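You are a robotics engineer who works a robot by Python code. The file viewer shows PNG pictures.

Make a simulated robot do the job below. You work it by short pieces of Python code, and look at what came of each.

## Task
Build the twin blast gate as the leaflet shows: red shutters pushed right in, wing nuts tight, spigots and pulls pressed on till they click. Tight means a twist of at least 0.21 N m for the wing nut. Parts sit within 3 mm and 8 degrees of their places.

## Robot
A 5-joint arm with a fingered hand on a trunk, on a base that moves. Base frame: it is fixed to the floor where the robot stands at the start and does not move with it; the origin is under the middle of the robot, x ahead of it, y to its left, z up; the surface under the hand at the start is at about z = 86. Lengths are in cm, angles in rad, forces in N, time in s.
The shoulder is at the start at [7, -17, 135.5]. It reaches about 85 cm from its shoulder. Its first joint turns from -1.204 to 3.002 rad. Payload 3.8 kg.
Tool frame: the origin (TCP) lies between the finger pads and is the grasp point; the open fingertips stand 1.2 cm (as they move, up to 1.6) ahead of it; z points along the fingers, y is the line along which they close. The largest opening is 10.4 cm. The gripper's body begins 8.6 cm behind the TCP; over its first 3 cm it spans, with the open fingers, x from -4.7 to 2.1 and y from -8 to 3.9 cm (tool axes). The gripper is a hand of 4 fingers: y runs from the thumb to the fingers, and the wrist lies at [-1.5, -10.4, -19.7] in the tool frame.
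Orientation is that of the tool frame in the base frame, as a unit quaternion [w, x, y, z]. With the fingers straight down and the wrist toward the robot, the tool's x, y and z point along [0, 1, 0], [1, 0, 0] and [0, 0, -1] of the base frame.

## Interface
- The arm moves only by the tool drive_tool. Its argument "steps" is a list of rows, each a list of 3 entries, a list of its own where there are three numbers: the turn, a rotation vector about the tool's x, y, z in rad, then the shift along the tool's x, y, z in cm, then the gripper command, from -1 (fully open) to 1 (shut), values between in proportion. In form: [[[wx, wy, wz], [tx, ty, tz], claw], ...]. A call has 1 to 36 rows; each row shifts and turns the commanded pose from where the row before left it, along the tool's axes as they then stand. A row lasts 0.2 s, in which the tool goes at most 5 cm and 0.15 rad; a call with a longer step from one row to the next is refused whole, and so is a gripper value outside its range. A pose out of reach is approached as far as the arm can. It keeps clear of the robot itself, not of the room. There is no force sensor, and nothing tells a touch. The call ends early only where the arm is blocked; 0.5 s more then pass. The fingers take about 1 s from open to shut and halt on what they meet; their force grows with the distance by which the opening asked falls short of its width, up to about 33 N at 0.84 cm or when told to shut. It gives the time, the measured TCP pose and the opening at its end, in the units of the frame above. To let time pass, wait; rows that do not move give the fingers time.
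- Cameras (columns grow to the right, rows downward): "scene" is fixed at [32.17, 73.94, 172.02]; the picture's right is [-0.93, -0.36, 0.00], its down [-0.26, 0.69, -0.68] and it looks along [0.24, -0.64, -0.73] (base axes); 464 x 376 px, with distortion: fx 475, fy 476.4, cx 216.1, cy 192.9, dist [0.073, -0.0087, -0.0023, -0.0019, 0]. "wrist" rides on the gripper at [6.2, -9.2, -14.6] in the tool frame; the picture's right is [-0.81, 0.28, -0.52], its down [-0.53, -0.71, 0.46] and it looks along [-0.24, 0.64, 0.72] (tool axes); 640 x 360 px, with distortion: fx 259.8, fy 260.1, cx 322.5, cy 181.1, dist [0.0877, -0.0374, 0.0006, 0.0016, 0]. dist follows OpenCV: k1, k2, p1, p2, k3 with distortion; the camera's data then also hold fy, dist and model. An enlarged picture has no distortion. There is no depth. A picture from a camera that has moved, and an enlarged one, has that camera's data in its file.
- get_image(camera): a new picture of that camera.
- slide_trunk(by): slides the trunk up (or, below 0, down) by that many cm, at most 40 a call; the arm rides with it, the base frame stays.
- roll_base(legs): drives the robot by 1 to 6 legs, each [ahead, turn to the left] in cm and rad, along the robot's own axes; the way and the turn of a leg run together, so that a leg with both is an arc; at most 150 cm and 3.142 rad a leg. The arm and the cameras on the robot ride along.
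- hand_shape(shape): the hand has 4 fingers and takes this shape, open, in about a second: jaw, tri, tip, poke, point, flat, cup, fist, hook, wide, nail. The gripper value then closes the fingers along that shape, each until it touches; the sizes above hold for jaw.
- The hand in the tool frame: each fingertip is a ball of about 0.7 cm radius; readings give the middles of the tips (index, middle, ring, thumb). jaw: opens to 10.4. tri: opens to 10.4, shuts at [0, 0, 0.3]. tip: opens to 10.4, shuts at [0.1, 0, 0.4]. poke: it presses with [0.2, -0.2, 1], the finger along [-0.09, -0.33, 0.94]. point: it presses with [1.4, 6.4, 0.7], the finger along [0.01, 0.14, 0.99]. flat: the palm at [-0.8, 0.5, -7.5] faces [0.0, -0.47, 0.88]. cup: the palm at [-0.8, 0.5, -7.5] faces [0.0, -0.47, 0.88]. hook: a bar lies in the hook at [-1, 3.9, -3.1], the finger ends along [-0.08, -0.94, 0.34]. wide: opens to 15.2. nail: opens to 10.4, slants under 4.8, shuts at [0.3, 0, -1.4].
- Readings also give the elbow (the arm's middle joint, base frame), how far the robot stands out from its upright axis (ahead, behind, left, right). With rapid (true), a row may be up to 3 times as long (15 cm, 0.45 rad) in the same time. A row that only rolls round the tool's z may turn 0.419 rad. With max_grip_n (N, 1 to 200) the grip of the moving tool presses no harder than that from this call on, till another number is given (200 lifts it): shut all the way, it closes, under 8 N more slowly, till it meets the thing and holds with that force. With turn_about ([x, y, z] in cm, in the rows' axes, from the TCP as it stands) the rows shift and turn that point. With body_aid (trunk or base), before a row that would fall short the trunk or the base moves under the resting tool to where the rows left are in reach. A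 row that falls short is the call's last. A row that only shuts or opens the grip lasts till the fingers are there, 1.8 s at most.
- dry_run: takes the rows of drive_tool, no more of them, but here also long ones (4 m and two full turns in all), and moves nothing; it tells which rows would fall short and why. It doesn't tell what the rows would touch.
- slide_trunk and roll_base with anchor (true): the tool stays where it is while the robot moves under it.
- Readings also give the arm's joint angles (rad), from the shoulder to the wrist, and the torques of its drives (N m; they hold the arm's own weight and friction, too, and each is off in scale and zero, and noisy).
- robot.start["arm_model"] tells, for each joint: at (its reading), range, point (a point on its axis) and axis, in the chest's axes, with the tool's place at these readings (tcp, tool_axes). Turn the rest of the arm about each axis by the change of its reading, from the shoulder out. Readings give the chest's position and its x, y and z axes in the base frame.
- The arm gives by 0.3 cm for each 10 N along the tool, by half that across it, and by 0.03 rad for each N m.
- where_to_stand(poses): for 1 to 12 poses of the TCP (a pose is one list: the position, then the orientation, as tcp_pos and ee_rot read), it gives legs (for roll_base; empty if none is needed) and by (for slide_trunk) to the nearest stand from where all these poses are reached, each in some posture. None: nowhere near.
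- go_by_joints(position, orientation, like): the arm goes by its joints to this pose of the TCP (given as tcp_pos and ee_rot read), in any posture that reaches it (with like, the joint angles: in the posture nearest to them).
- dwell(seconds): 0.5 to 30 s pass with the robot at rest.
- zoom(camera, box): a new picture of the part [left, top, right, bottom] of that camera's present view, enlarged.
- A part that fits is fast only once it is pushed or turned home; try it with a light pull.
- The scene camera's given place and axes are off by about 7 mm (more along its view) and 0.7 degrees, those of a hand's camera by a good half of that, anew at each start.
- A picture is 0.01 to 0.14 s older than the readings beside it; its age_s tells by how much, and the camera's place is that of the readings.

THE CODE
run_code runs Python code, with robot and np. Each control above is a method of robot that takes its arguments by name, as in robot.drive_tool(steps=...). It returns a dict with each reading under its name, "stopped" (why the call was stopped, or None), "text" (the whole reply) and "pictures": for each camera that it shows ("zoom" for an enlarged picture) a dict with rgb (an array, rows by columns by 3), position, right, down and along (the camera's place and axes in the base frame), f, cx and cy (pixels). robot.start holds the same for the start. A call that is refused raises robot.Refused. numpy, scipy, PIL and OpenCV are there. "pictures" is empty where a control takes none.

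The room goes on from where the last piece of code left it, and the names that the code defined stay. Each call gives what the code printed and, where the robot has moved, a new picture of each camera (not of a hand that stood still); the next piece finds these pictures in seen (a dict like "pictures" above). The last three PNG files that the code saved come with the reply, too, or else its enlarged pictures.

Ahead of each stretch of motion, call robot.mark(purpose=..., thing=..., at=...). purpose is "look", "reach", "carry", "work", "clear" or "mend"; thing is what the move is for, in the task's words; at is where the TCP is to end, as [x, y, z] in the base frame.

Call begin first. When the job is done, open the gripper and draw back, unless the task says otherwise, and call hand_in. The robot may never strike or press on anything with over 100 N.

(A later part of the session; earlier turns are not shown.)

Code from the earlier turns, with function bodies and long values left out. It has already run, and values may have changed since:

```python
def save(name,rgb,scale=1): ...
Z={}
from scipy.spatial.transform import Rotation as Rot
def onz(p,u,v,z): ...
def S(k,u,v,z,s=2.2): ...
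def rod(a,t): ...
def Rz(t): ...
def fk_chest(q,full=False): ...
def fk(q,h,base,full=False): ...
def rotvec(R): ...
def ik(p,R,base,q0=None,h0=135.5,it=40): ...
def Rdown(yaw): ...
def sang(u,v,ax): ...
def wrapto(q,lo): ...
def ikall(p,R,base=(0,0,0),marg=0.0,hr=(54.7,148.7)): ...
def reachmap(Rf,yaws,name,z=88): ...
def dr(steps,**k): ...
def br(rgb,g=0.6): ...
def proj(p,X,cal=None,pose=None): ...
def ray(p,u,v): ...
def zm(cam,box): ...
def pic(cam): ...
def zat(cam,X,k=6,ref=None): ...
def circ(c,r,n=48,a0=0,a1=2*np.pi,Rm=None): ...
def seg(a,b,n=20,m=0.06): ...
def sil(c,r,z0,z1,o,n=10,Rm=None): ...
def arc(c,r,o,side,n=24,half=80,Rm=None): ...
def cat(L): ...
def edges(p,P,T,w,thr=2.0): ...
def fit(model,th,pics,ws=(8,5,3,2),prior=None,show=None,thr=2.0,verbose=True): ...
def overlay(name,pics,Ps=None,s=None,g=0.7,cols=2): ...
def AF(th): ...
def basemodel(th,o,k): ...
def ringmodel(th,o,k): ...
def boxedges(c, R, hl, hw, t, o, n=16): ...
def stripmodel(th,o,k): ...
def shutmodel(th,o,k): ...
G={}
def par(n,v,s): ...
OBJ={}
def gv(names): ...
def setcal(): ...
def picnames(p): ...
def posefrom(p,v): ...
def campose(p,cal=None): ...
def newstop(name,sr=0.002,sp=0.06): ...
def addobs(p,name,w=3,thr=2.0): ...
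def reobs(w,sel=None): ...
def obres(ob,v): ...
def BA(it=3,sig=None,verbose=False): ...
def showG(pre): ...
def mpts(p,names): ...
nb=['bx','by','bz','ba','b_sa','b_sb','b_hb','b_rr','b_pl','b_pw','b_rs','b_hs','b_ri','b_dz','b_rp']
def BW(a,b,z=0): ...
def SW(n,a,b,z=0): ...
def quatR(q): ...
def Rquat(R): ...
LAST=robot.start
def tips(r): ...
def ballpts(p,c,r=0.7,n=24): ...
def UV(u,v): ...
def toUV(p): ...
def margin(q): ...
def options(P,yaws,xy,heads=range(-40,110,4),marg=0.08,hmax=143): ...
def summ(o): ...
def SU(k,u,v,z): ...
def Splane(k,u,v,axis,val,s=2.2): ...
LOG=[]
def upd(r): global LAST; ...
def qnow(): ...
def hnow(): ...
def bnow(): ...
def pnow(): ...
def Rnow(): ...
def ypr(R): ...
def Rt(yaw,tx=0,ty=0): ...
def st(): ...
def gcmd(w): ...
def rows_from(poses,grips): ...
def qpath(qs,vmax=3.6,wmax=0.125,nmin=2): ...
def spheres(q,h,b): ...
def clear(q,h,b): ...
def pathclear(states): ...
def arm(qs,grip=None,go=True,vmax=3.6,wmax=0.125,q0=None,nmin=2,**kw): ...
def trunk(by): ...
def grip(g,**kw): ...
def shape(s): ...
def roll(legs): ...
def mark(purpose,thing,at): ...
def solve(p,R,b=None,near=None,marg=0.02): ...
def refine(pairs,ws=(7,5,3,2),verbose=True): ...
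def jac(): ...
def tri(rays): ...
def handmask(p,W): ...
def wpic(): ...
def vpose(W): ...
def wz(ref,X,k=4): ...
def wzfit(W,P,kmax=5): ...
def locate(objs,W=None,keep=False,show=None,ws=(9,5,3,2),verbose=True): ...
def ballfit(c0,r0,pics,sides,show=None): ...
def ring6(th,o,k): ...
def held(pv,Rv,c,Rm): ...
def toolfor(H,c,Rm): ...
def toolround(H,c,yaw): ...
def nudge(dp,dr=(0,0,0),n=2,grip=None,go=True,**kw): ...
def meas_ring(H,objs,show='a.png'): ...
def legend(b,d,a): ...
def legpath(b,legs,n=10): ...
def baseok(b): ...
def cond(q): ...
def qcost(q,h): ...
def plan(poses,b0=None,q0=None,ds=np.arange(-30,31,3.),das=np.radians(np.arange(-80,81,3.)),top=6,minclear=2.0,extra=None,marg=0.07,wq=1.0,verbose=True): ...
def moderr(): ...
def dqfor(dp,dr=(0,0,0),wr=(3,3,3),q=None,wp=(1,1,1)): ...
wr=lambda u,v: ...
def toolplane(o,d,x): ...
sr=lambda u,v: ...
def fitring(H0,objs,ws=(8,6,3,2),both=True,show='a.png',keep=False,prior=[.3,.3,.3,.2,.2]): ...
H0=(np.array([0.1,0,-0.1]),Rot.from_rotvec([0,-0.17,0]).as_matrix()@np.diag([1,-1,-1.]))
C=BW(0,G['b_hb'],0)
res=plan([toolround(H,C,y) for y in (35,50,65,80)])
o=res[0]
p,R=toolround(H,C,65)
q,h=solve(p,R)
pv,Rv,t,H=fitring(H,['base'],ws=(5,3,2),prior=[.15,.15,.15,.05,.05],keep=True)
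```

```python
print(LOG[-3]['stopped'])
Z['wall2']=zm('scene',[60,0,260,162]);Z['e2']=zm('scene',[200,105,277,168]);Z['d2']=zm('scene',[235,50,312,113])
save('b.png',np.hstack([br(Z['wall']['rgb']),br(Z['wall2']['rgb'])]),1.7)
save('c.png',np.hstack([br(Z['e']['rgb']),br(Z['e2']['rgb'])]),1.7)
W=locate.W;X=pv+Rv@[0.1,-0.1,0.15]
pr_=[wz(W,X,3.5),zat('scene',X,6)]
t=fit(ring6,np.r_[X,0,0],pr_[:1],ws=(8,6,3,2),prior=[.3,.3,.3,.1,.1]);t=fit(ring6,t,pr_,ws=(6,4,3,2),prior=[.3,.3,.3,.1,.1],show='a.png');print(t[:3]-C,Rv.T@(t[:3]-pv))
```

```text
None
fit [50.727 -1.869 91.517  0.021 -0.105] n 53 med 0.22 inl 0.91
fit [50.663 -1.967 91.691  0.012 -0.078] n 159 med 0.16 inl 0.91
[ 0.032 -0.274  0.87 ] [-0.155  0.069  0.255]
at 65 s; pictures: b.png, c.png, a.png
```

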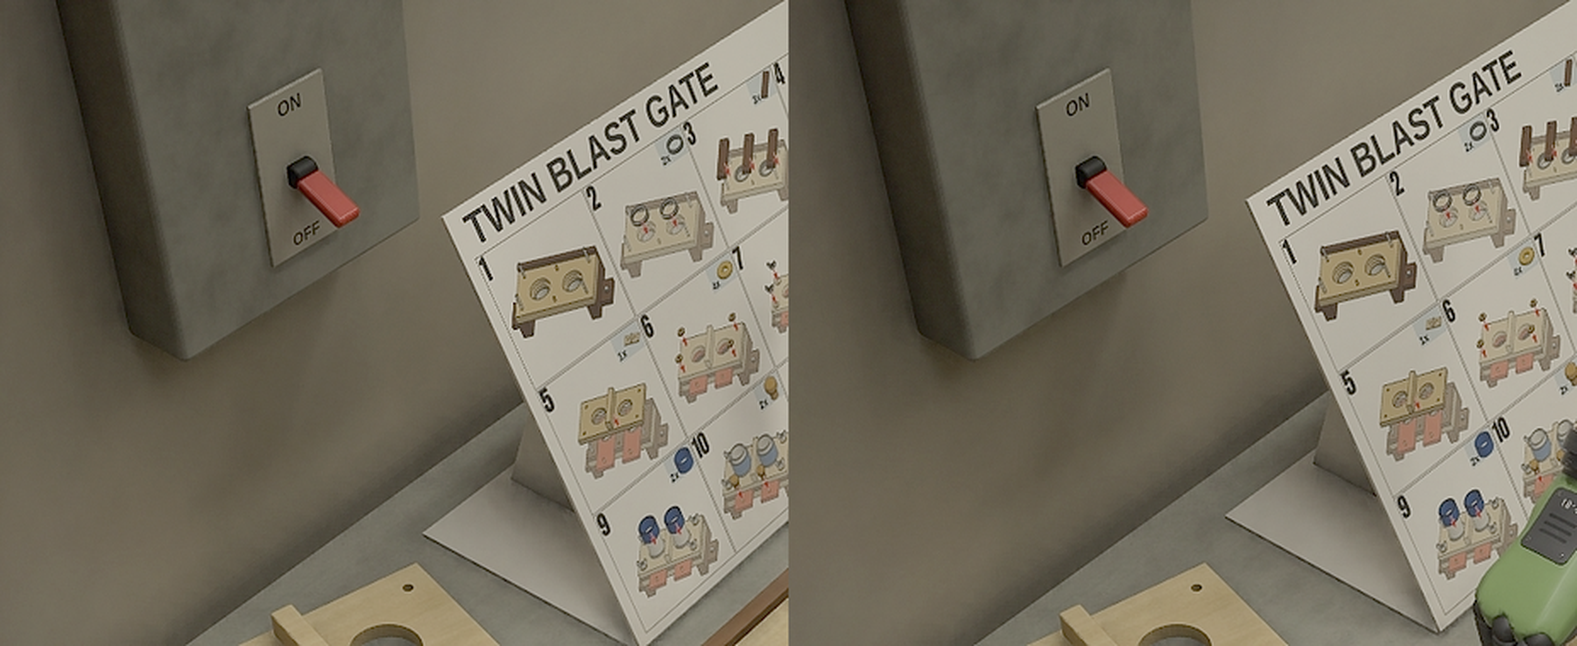

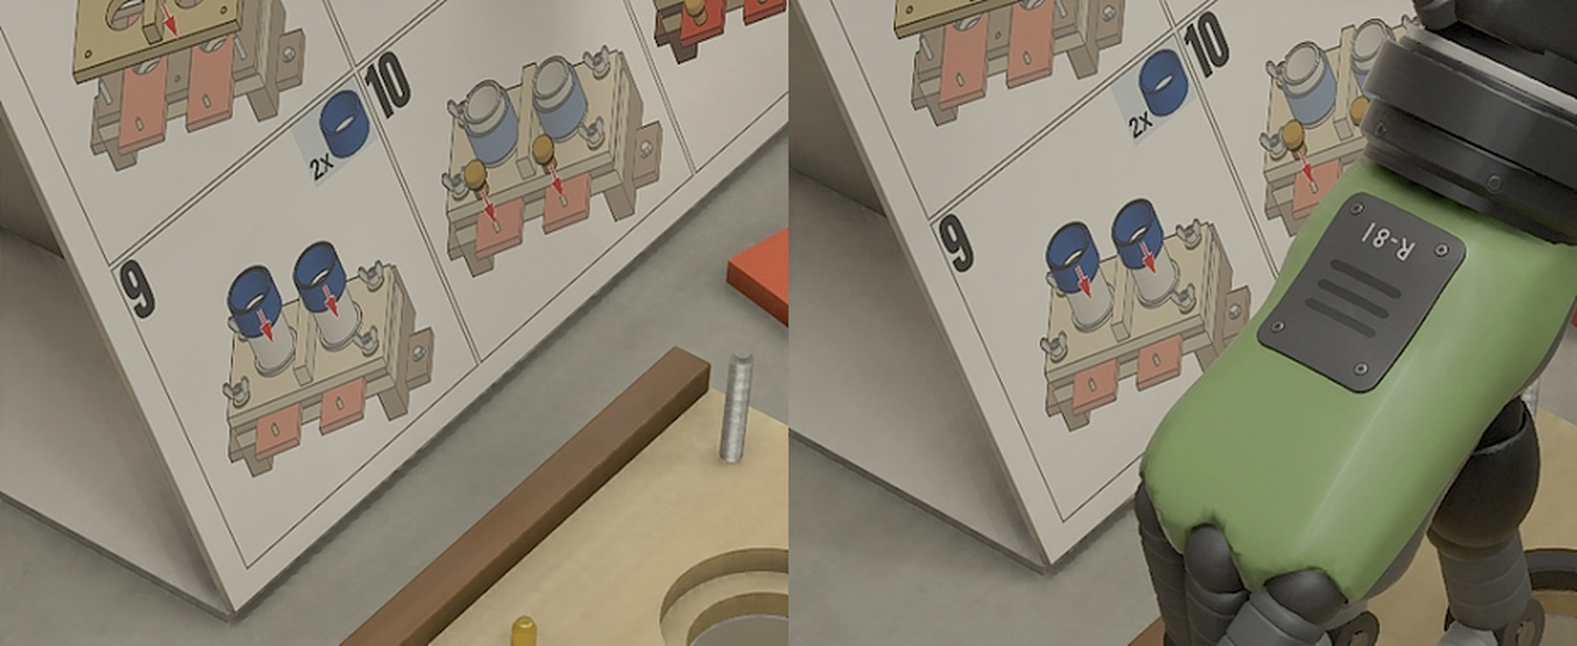

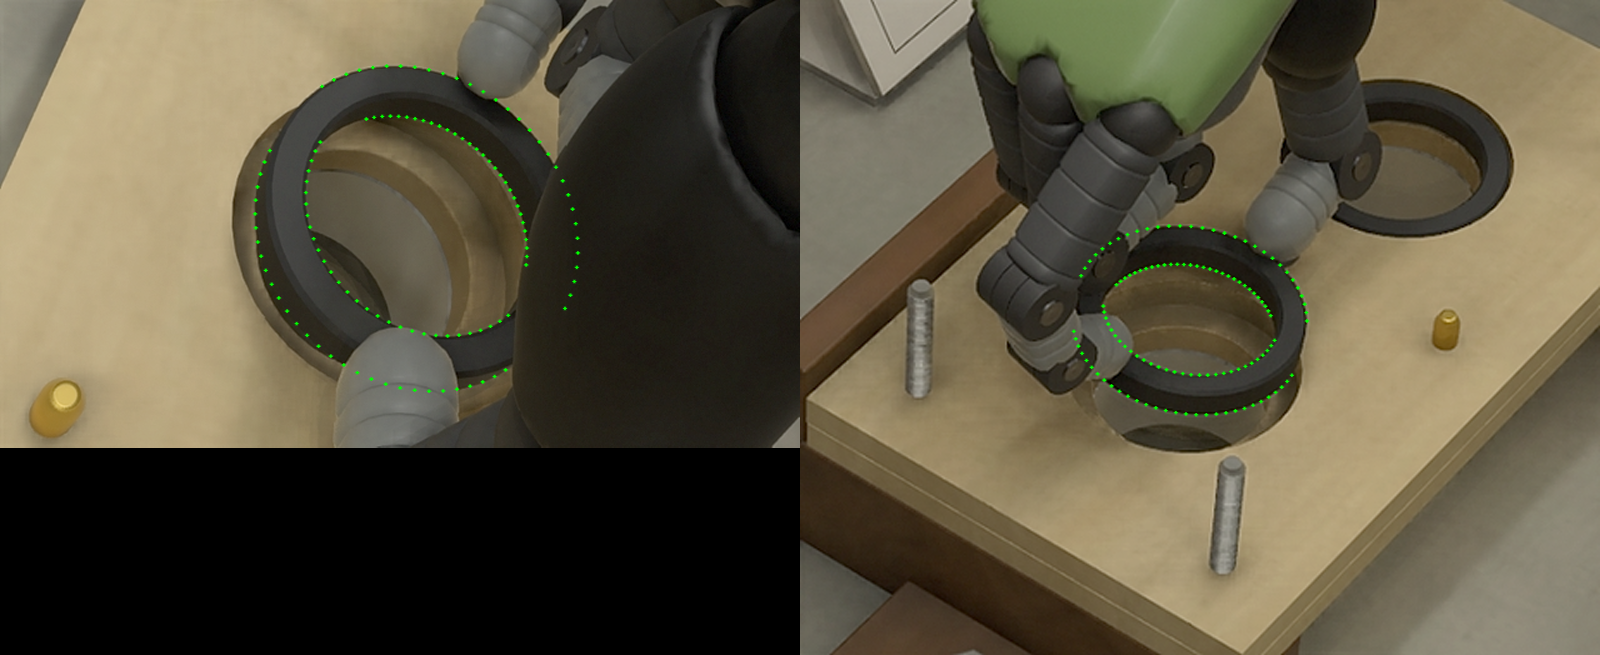

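```python
zt=G['zt']
a0=SU('e',303,803,zt);a1=SU('e2',(1047-789)*2.2/1.7,575*2.2/1.7,zt);b0=SU('wall',548,692,zt);b1=SU('wall2',(1226-789)*2.2/1.7,516*2.2/1.7,zt)
print(a0,a1,b0,b1,'turn',np.degrees(np.arctan2(*(b1-a1)[:2])-np.arctan2(*(b0-a0)[:2])))
LEAF=np.array([a1[0]+0.2,a1[1],85.8])
src=open('lib3.py').read()
exec(src[src.index('def clear(q'):src.index('def pathclear')].replace('a=np.array([11.3,30.3,85.7])','a=LEAF'))
def minclear(states):
    m=99;who=None
    for s in states:
        c=clear(*s);c.pop('table');k=min(c,key=c.get)
        if c[k]<m: m,who=c[k],k
    return m,who
MINC=[2.0]
def roll(legs,go=True):
    B=legpath(bnow(),legs,16);m,who=minclear([(qnow(),hnow(),b) for b in B])
    if m<MINC[0] or not all(toUV(b)[1]<-24.5 for b in B) or not go:
        print('roll clearance',m,who,max(toUV(b)[1] for b in B));assert not go;return
    return upd(robot.roll_base(legs=[[float(a),float(b)] for a,b in legs]))
_arm=arm
def arm(qs,grip=None,go=True,zmin=None,**kw):
    if go:
        Q=qpath(np.vstack([qnow(),np.atleast_2d(qs)]),1.5,0.06);m,who=minclear([(q,hnow(),bnow()) for q in Q])
        m0=minclear([(qnow(),hnow(),bnow())])[0]
        assert m>=min(MINC[0],m0-0.3),('arm clearance',m,who)
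        zs=[fk(q,hnow(),bnow())[0][2] for q in Q]
        assert min(zs)>=(min(zs[0],zs[-1])-1.0 if zmin is None else zmin),('arm dips',min(zs),zs[0],zs[-1])
    return _arm(qs,grip,go,**kw)
def trunk(by):
    m,who=minclear([(qnow(),hnow()+by*t,bnow()) for t in np.linspace(0.2,1,6)]);m0=minclear([(qnow(),hnow(),bnow())])[0]
    assert m>=min(MINC[0],m0-0.3),('trunk clearance',m,who)
    return upd(robot.slide_trunk(by=float(by)))
def ring6b(th,o,k):
    P,T=ring6(th,o,k)
    if np.linalg.norm(o-th[:3])<50: keep=np.r_[0:30,60:120];P,T=P[keep],T[keep]
    return P,T
for pp_ in(pr_[:1],pr_[1:],pr_):
    t2=fit(ring6b,t,pp_,ws=(5,3,2),prior=[.3,.3,.3,.1,.1],show='a.png');print(t2[:3]-C,Rv.T@(t2[:3]-pv))
```

```text
[10.979 30.259 85.847] [ 9.284 30.823 85.847] [11.202 49.444 85.847] [ 9.12  50.08  85.847] turn -1.1524570675180699
fit [50.687 -1.937 91.64   0.015 -0.081] n 44 med 0.08 inl 0.95
[ 0.056 -0.244  0.818] [-0.17   0.103  0.308]
fit [50.692 -2.035 91.62   0.009 -0.073] n 106 med 0.14 inl 0.93
[ 0.06  -0.342  0.798] [-0.217  0.014  0.316]
fit [50.666 -1.967 91.69   0.012 -0.079] n 150 med 0.17 inl 0.93
[ 0.035 -0.275  0.869] [-0.158  0.07   0.256]
at 65 s; pictures: a.png
```

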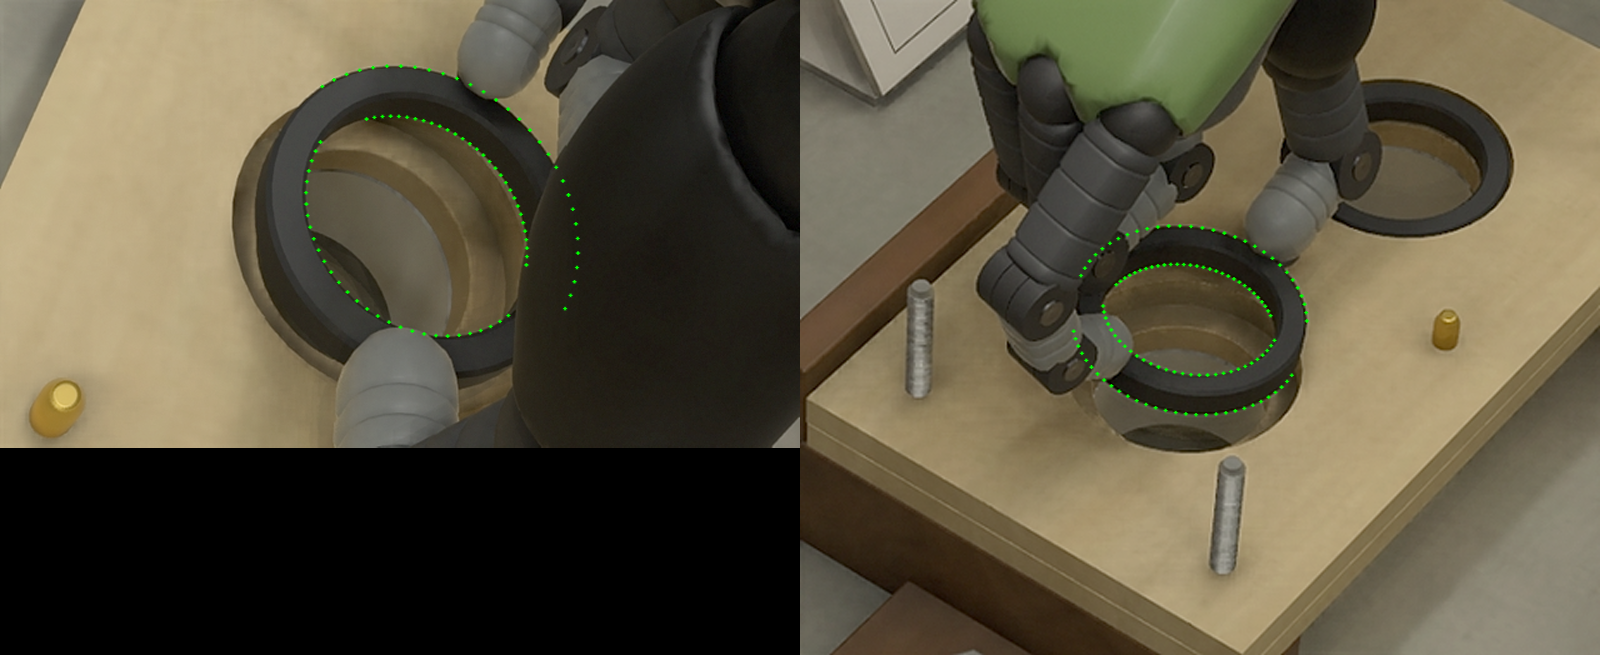

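```python
def moveto(pv,Rv,p,R,grip=None,nmin=3,**kw):
    """bring x, y and orientation from the seen pose to (p,R) by the arm; returns the z still to go"""
    q,ep,er=dqfor(np.r_[(p-pv)[:2],0],rotvec(R@Rv.T),wr=(30,30,30),wp=(1,1,0.003))
    arm(q,grip=grip,nmin=nmin,**kw);return p[2]-(pv[2]-ep[2])
H=held(pv,Rv,[50.68,-1.96,91.655],Rot.from_rotvec([0.012,-0.079,0]).as_matrix())
p,R=toolround(H,C,ypr(Rv)[0]);q,ep,er=dqfor(np.r_[(p-pv)[:2],0],rotvec(R@Rv.T),wr=(30,30,30),wp=(1,1,0.003));print(ep,er,p-pv,ypr(R))
```

```text
[ 0.     0.    -0.464] [0. 0. 0.] [-0.025  0.271 -0.821] [64.758 -1.441 10.263]
at 65 s; pictures: none, as the robot has not moved
```

```python
dz=moveto(pv,Rv,p,R);st();print(dz)
trunk(dz+0.35);st()
W=wpic();pv,Rv=locate(['base'],W,keep=True);X=pv+Rv@H[0];Rm=Rv@H[1];print(X-C)
pr_=[wz(W,X,3.5),zat('scene',X,6)]
for pp_ in(pr_[:1],pr_[1:],pr_):
    t=fit(ring6b,np.r_[X,-Rm[1,2],Rm[0,2]],pp_,ws=(4,3,2),prior=[.1,.1,.1,.03,.03],show='a.png');print(t[:3]-C)
```

```text
t 66.4 tcp [50.6  -1.65 92.2 ] ypr [64.715 -1.35   9.713] w 5.0 q [-0.935  1.852  2.155 -0.038  1.388] h 130.54 base [ 9.01   7.88  25.089] moderr [-0.091 -0.044 -0.106] [ 0.001 -0.     0.   ] tq [6.42 6.93 1.26 0.39 0.27]
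-1.2852707317402832
t 67.2 tcp [50.67 -1.58 91.44] ypr [64.861 -1.25   9.679] w 5.0 q [-0.935  1.854  2.157 -0.04   1.389] h 129.57 base [ 8.95   7.95  25.089] moderr [ 0.072 -0.083  0.079] [-0.    -0.     0.002] tq [6.64 6.42 1.34 0.34 0.21]
vis [50.729 -1.561 91.423] [64.725 -1.288  9.738] adj [ 0.341  0.533 -0.885  0.059  0.019 -0.017] n [('base', 137)] med 0.13 inl 0.99
[0.243 0.16  0.288]
fit [50.759 -1.509 91.113 -0.034  0.04 ] n 32 med 0.08 inl 0.84
[0.128 0.184 0.292]
fit [50.627 -1.651 91.167 -0.008 -0.004] n 105 med 0.13 inl 0.9
[-0.004  0.042  0.346]
fit [50.679 -1.577 91.213 -0.024  0.03 ] n 131 med 0.32 inl 0.75
[0.048 0.116 0.392]
at 67 s; pictures: scene, wrist, a.png
```

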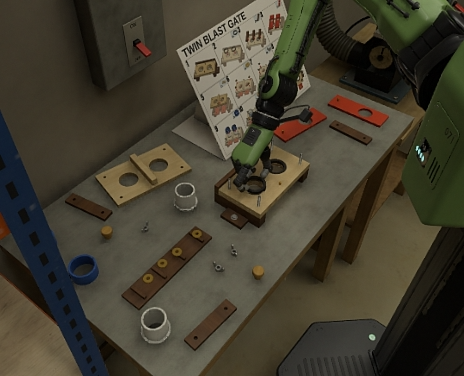

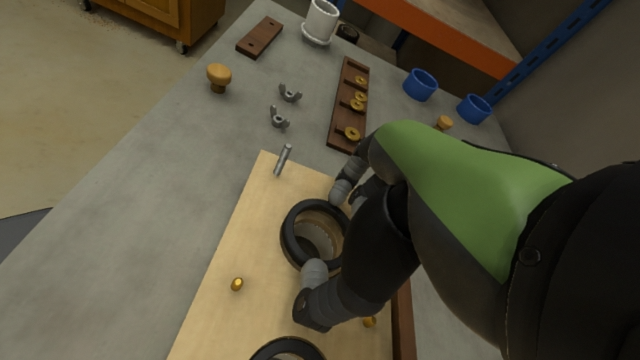

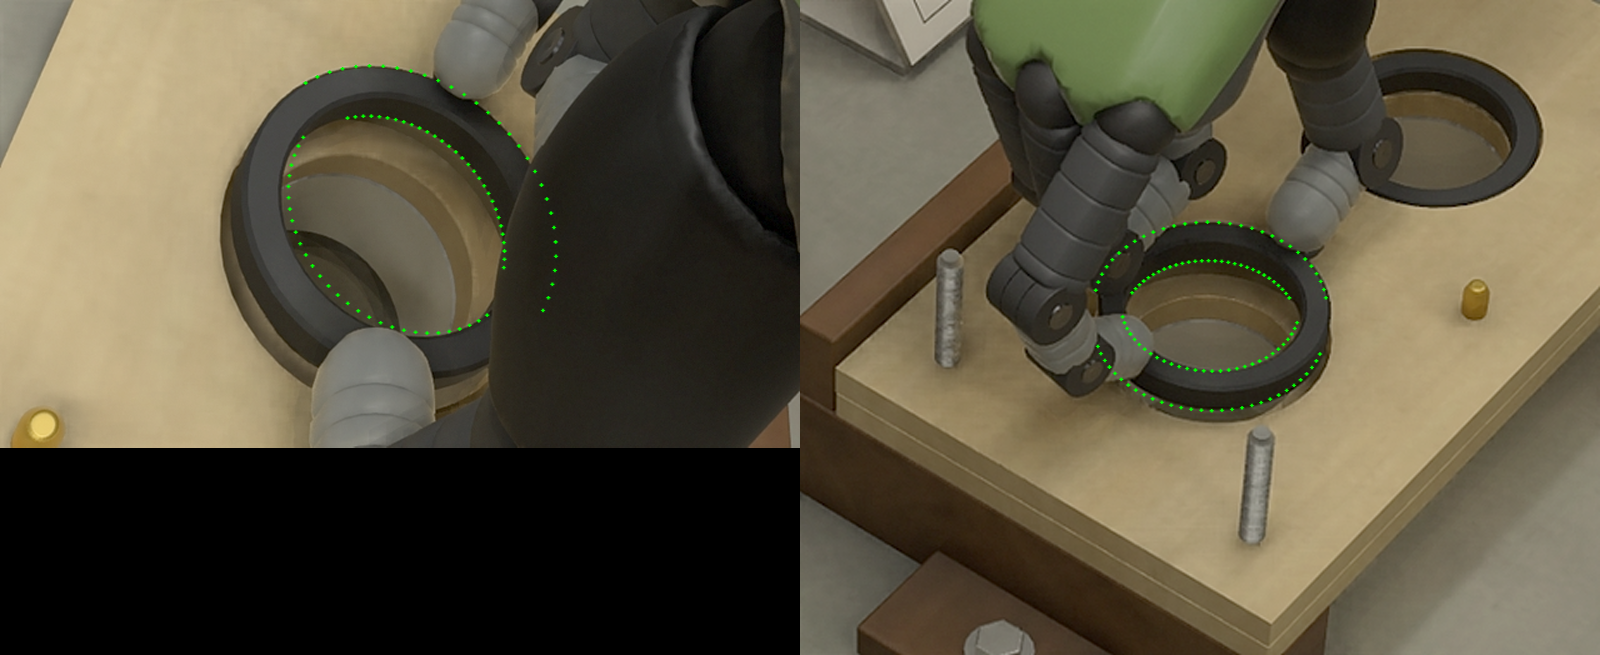

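```python
t0=np.r_[X,-Rm[1,2],Rm[0,2]]
p1=wz(W,BW(-1,2),2)
overlay('a.png',pr_,[ring6(t0,campose(p)[0],0)[0] for p in pr_])
overlay('b.png',[p1],[mpts(p1,['base'])])
```

```text
at 67 s; pictures: a.png, b.png
```

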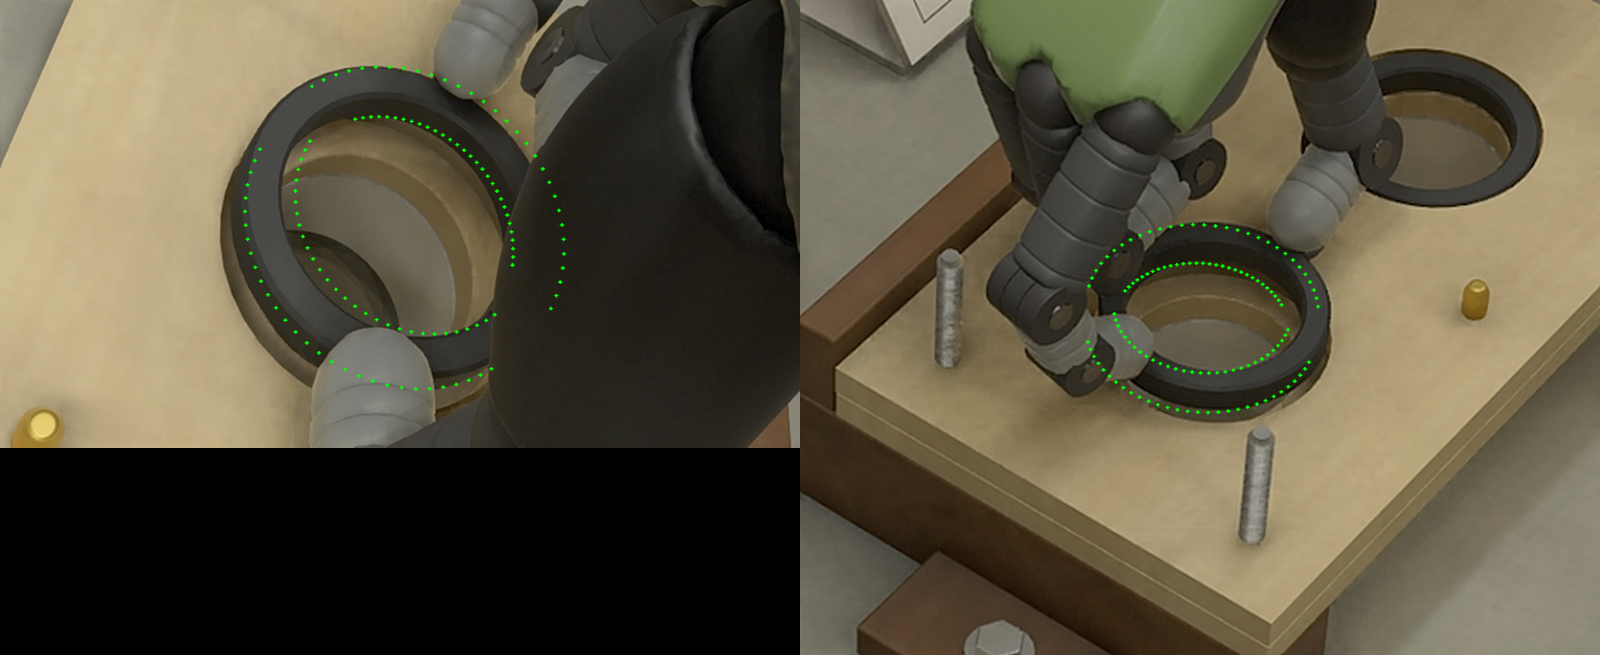

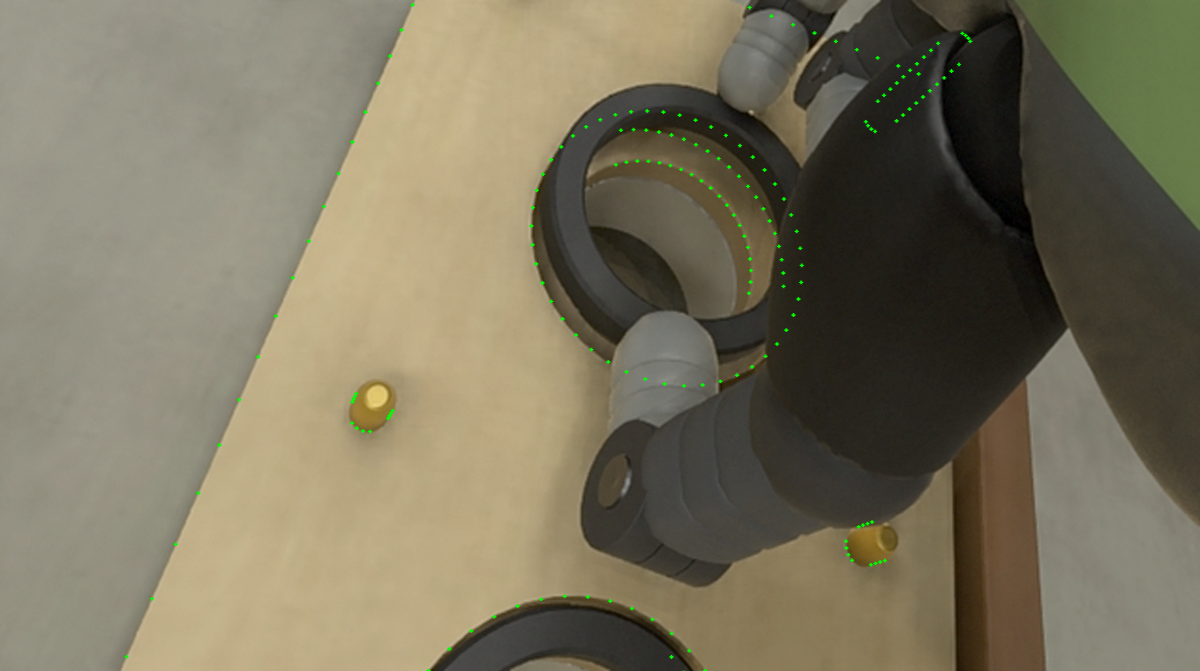

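```python
t=fit(ring6b,np.r_[C+[0,0.04,0.35],-0.01,0.03],pr_,ws=(8,6,4,3,2),prior=[.3,.3,.3,.1,.1],show='a.png');print(t[:3]-C)
for pp_ in(pr_[:1],pr_[1:]):
    t2=fit(ring6b,t,pp_,ws=(3,2),prior=[.1,.1,.1,.03,.03]);print(t2[:3]-C)
```

```text
fit [50.614 -1.605 91.217 -0.004 -0.01 ] n 153 med 0.17 inl 0.86
[-0.017  0.088  0.396]
fit [50.614 -1.602 91.192  0.01  -0.012] n 46 med 0.13 inl 0.93
[-0.017  0.09   0.371]
fit [50.617 -1.619 91.202 -0.008 -0.004] n 107 med 0.13 inl 0.94
[-0.014  0.074  0.381]
at 67 s; pictures: a.png
```

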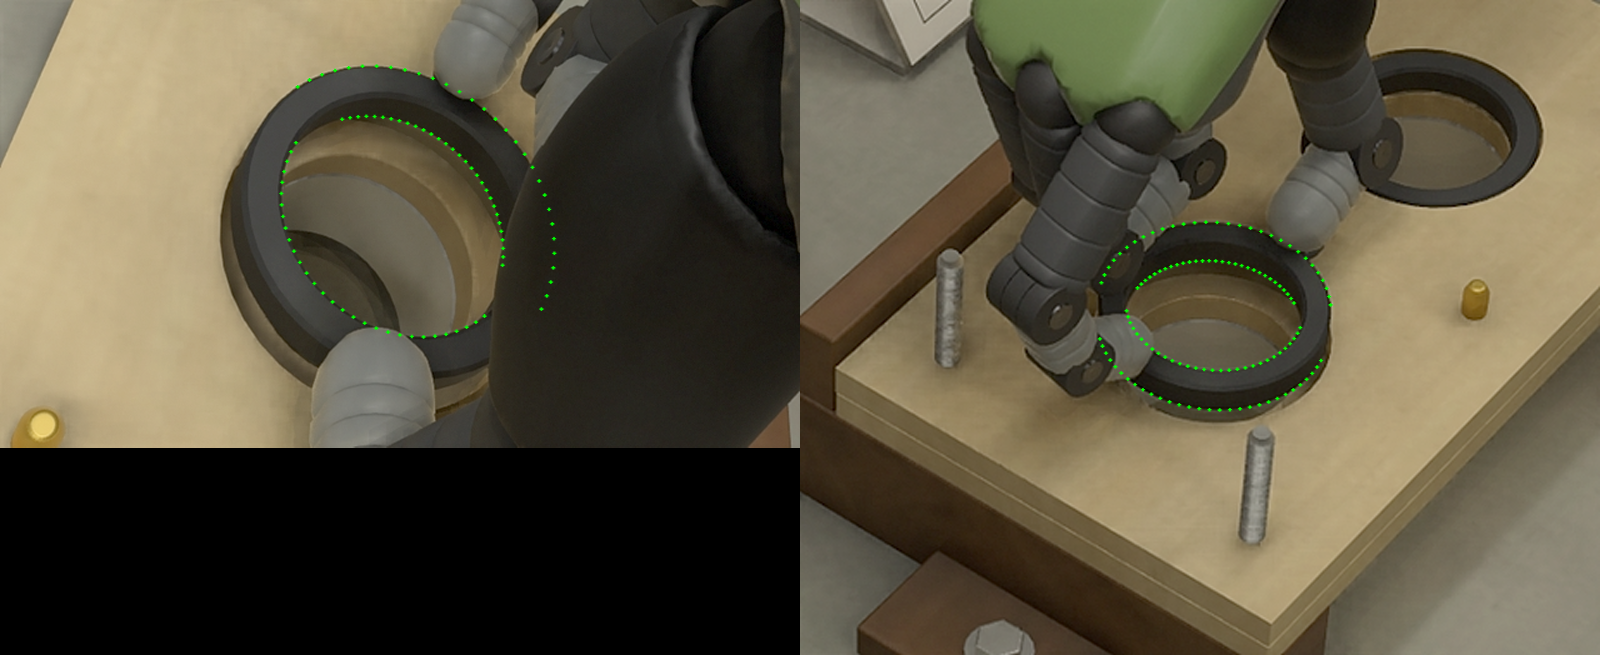

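```python
trunk(-0.62);st()
mark('clear','seal ring',pnow()+[0,0,8])
grip(gcmd(5.7),max_grip_n=20);st()
W=wpic();overlay('b.png',[wz(W,C,3.5),zat('scene',C,6)])
trunk(8);st()
W=wpic();overlay('a.png',[wz(W,C,3.5),zat('scene',C,6)])
```

```text
t 67.8 tcp [50.65 -1.64 90.66] ypr [64.715 -1.35   9.713] w 5.06 q [-0.935  1.852  2.155 -0.038  1.388] h 128.94 base [ 9.03   7.8   25.086] moderr [-0.061  0.048 -0.046] [ 0.001 -0.     0.   ] tq [6.51 6.54 1.29 0.25 0.2 ]
t 68.9 tcp [50.55 -1.51 90.92] ypr [64.861 -1.25   9.679] w 5.5 q [-0.934  1.859  2.159 -0.04   1.395] h 129.0 base [ 8.74   7.95  25.094] moderr [ 0.186 -0.113  0.039] [ 0.    -0.003  0.001] tq [ 4.56  6.61  0.35 -0.36  0.12]
t 70.4 tcp [50.63 -1.71 98.8 ] ypr [64.705 -1.461  9.738] w 5.67 q [-0.935  1.852  2.154 -0.038  1.388] h 137.0 base [ 9.01   7.88  25.086] moderr [-0.101 -0.074  0.047] [ 0.003 -0.     0.001] tq [7.32 7.42 1.71 0.26 0.3 ]
at 70 s; pictures: scene, wrist, b.png, a.png
```

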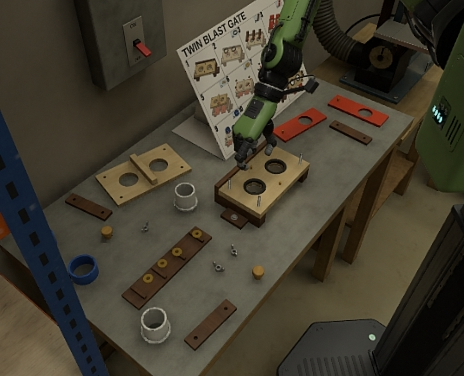

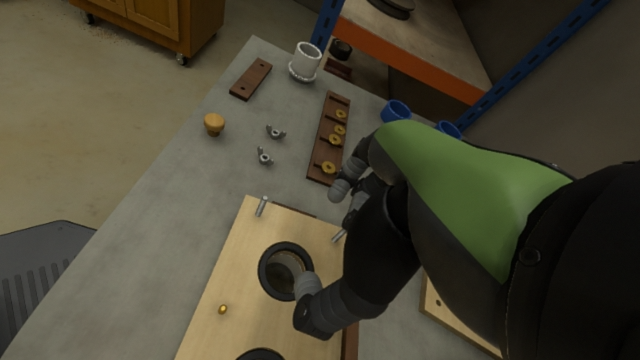

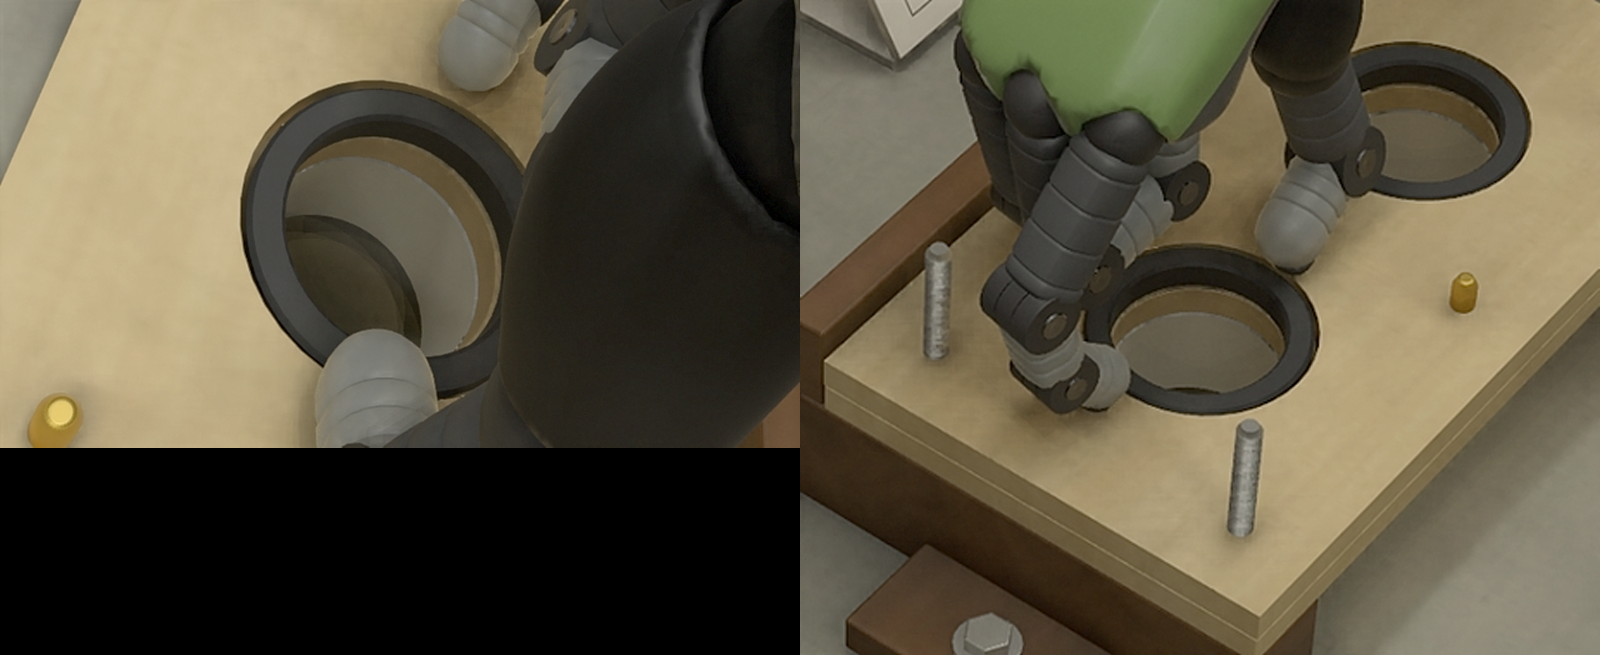

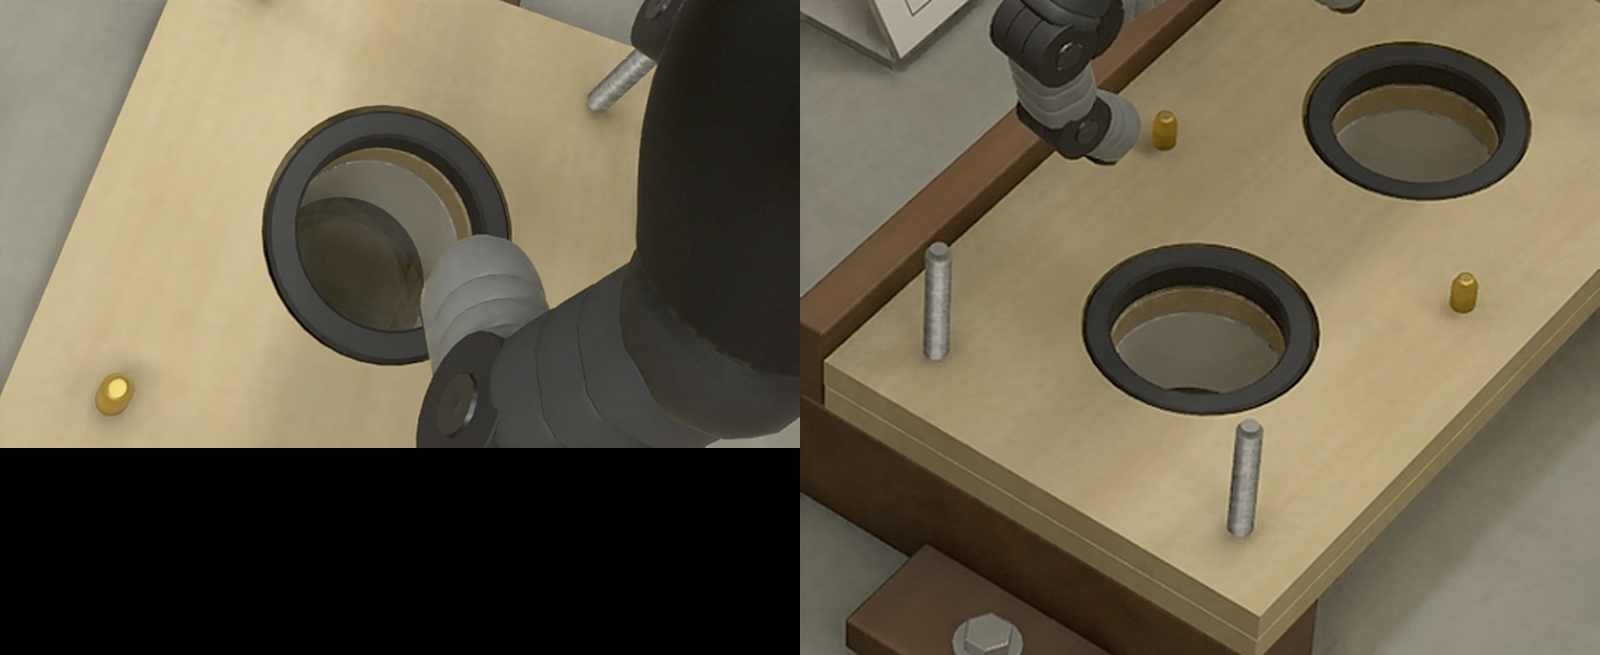

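```python
def base2model(th,o,k):
    c,R=AF(th);sa,sb,hb,rr,pl,pw,rs,hs,ri,dz=th[4:14];W=lambda a,b,z=0:c+R@[a,b,z]
    L=[]
    for s in(1,-1):
        L.append(circ(W(0,s*hb),rr,48))
        L.append(arc(W(0,s*hb,-dz),ri,o,'far',20,60))
        for t in(1,-1):
            L.append(sil(W(t*sa,s*sb),rs,1.0,hs-0.3,o,12))
        L.append(sil(W(s*sa,0),th[14],0.1,0.6,o,4));L.append(arc(W(s*sa,0),th[14],o,'near',4,40))
        L.append(seg(W(-pw,s*pl),W(pw,s*pl)))
    L.append(seg(W(-pw,-pl),W(-pw,pl),40))
    return cat(L)
OBJ['base2']=(base2model,nb)
pv,Rv=locate(['base2','stripF'],W,keep=True,show='a.png');BA(2);showG(['c','zt','b'])
LOW={'asm':(BW(0,0)[:2],12,94.2),'spigB':((65.1,6.1),2.8,92),'spigF':((57.4,37.8),2.8,92),'slv1':((77.5,31),3,89.6),'slv2':((87,27),3,89.6),'cover':((79.3,0.3),7,89),'pull1':((77.6,21),1.5,89),'pull2':((43,19),1.5,89)}
def lowclear(states,drop=1.5,rad=6):
    m=99;who=None
    for s in states:
        p=fk(*s)[0]
        if p[2]-drop-85.85<m: m,who=p[2]-drop-85.85,'table'
        for n,(c,r,top) in LOW.items():
            if np.linalg.norm(p[:2]-c)<r+rad and p[2]-drop-top<m: m,who=p[2]-drop-top,n
    return round(float(m),1),who
def route(o,h=None,drop=1.5,rad=6):
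    h=hnow() if h is None else h
    B=legpath(bnow(),[(o[1],o[2])],16);Q=qpath([qnow(),o[4]],1.5,0.06)
    A=[(qnow(),h,b) for b in B]+[(q,h,B[-1]) for q in Q];Bq=[(q,h,B[0]) for q in Q]+[(o[4],h,b) for b in B]
    print('roll first',np.round(minclear(A)[0],1),minclear(A)[1],lowclear(A,drop,rad),'| arm first',np.round(minclear(Bq)[0],1),minclear(Bq)[1],lowclear(Bq,drop,rad),'| z at end %.1f'%fk(o[4],h,B[-1])[0][2])
def strippose(n,flip=0,z=0):
    a=np.degrees(G[n+'a'])+90+180*flip;R=Rt(a);return SW(n,0,0,z)+R@[-0.05,0,0],R
res=plan([strippose('stripF',0,-0.6),strippose('stripF',1,-0.6)])
for o in res[:3]: route(o)
```

```text
vis [50.753 -1.758 98.816] [64.652 -1.261  9.824] adj [ 0.249 -1.234 -0.955  0.123 -0.048  0.016] n [('base2', 147), ('stripF', 192)] med 0.14 inl 0.98
cs0=-0.0013(0.0004) cw0=-0.0010(0.0009) cs1=-0.0006(0.0010) cw1=0.0065(0.0010) cs2=-0.0011(0.0010) cw2=0.0041(0.0011) cs3=0.7761(0.1250) cw3=0.1575(0.0683) cs4=-0.0455(0.0945) cw4=-0.3119(0.0653) cs5=0.5110(0.1669) cw5=-0.2110(0.0723) zt=85.8613(0.0902) bx=49.2706(0.0586) by=-5.8459(0.0602) bz=90.8344(0.0902) ba=-0.3132(0.0014) b_sa=4.2023(0.0058) b_sb=8.7109(0.0120) b_hb=4.3556(0.0062) b_rr=2.6957(0.0042) b_pl=10.5119(0.0143) b_pw=6.0065(0.0088) b_rs=0.2937(0.0023) b_hs=3.3006(0.0106) b_ri=1.9786(0.0060) b_dz=0.7915(0.0056) b_rp=0.2912(0.0034)
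c 2.83 d 0 a 43 pose 0 [157.   0.   0.] [-0.922  2.241  1.931  0.516  0.905] h 119.3 uv [ 12. -26.] hd 68 cond [1.2 3.6] clear 12.4 upright
c 2.99 d -3 a 46 pose 0 [157.   0.   0.] [-0.948  2.198  1.824  0.583  0.903] h 120.1 uv [  9. -27.] hd 71 cond [1.2 3.1] clear 12.4 upright
c 3.58 d -6 a 49 pose 0 [157.   0.   0.] [-0.964  2.159  1.719  0.653  0.908] h 120.5 uv [  7. -28.] hd 74 cond [1.2 3. ] clear 12.4 upright
c 3.67 d 0 a 46 pose 0 [157.   0.   0.] [-0.995  2.162  1.899  0.48   0.85 ] h 122.4 uv [ 12. -26.] hd 71 cond [1. 3.] clear 12.4 upright
c 3.69 d -3 a 43 pose 0 [157.   0.   0.] [-0.865  2.277  1.851  0.632  0.962] h 116.4 uv [  9. -27.] hd 68 cond [1.6 3.9] clear 12.4 upright
c 3.80 d -6 a 46 pose 0 [157.   0.   0.] [-0.895  2.235  1.743  0.695  0.959] h 117.1 uv [  7. -28.] hd 71 cond [1.5 3.5] clear 12.4 upright
roll first 12.4 upright (3.1, 'asm') | arm first 12.4 upright (3.1, 'asm') | z at end 103.0
roll first 12.4 upright (3.1, 'asm') | arm first 11.2 lever (3.1, 'asm') | z at end 102.2
roll first 12.4 upright (3.1, 'asm') | arm first 8.9 lever (3.0, 'asm') | z at end 101.8
at 70 s; pictures: a.png
```

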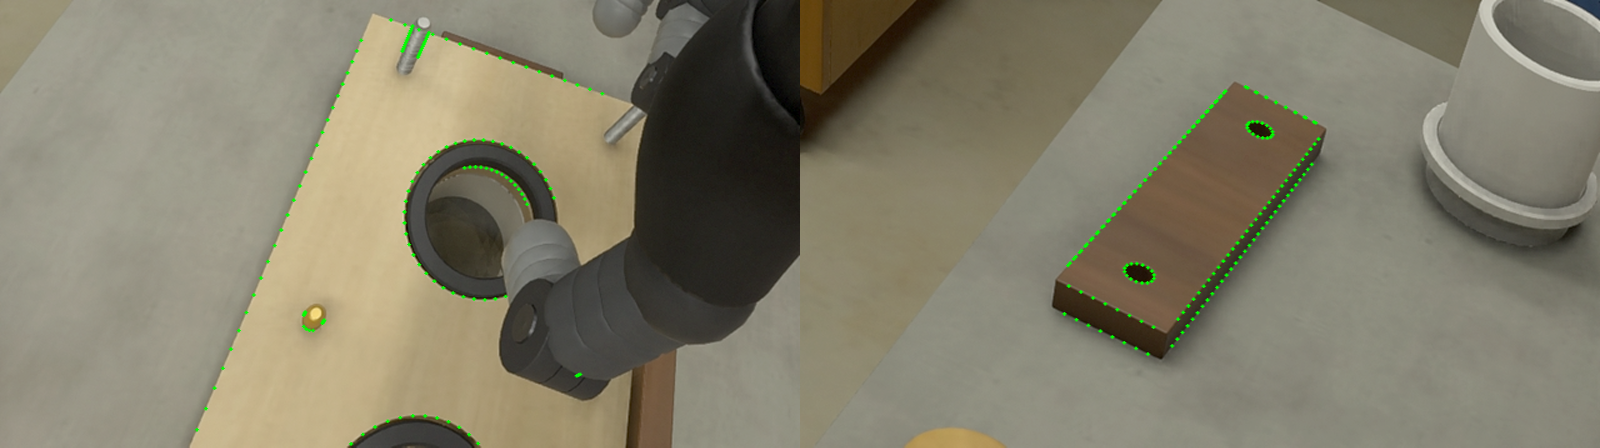

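```python
p,R=strippose('stripF',0,-0.6)
mark('reach','spacer strip',p)
roll([(0,np.radians(44))])
q,h=solve(p,R);arm(q,grip=gcmd(4.1));st()
pv,Rv=locate(['stripF'],keep=True,show='a.png');print(Rv.T@(p-pv),np.degrees(rotvec(R@Rv.T)),LAST['fingertips'])
```

```text
t 75.7 tcp [ 48.36  32.26 101.68] ypr [157.158   0.095   0.063] w 4.13 q [-0.953  2.21   1.918  0.499  0.885] h 137.02 base [ 8.99   7.92  69.213] moderr [-0.038 -0.007 -0.014] [-0.001 -0.001 -0.002] tq [10.33  5.68 -0.31  0.4   0.25]
vis [ 48.361  32.217 101.709] [157.188  -0.054   0.245] adj [ 0.035  1.013  0.065  0.001 -0.043  0.029] n [('stripF', 180)] med 0.17 inl 0.98
[-0.103 -0.013 16.447] [ 0.205 -0.145  0.292] [[0.08, 2.82, -1.36], [-0.88, -0.46, -4.66], [-2.48, -0.71, -5.53], [0.13, -2.78, -1.52]]
at 76 s; pictures: scene, wrist, a.png
```

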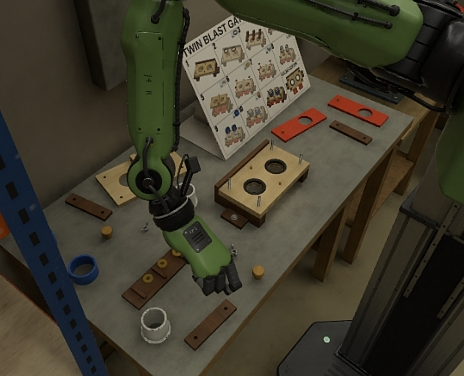

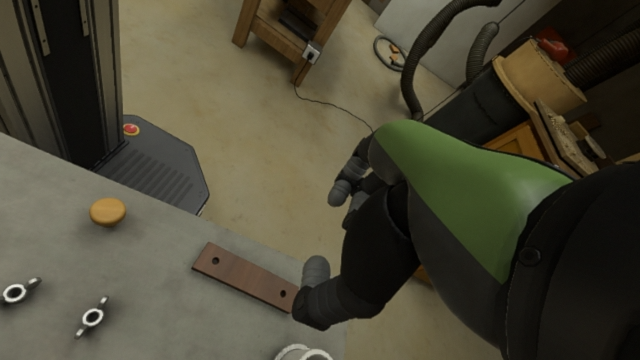

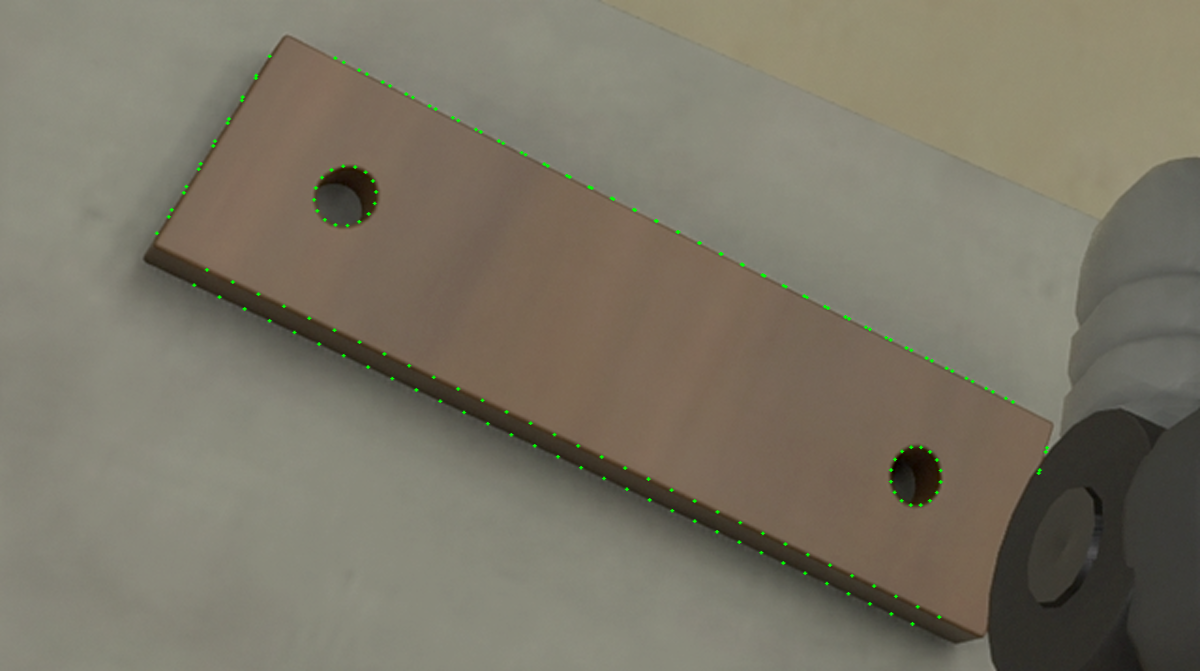

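```python
trunk(G['zt']-0.55-pv[2]-0.2);st()
pv,Rv=locate(['stripF']);print(Rv.T@(SW('stripF',0,0)-pv),LAST['fingertips']);W=locate.W
overlay('a.png',[wz(W,p,2.2),zat('scene',p,6)],g=0.5)
```

```text
t 78.2 tcp [48.35 32.31 85.33] ypr [157.316  -0.159   0.032] w 4.13 q [-0.948  2.211  1.916  0.506  0.89 ] h 120.35 base [ 8.87   7.9   69.213] moderr [ 0.055 -0.058  0.1  ] [0.001 0.    0.002] tq [ 8.89  5.51 -1.1  -0.26  0.11]
vis [48.377 32.301 85.33 ] [157.194  -0.133   0.257] adj [ 0.237  0.12  -0.229  0.027 -0.009 -0.   ] n [('stripF', 95)] med 0.10 inl 1.00
[ 0.103 -0.015 -0.531] [[0.15, 2.74, -1.48], [-0.88, -0.46, -4.66], [-2.48, -0.71, -5.53], [0.13, -2.78, -1.52]]
at 78 s; pictures: scene, wrist, a.png
```

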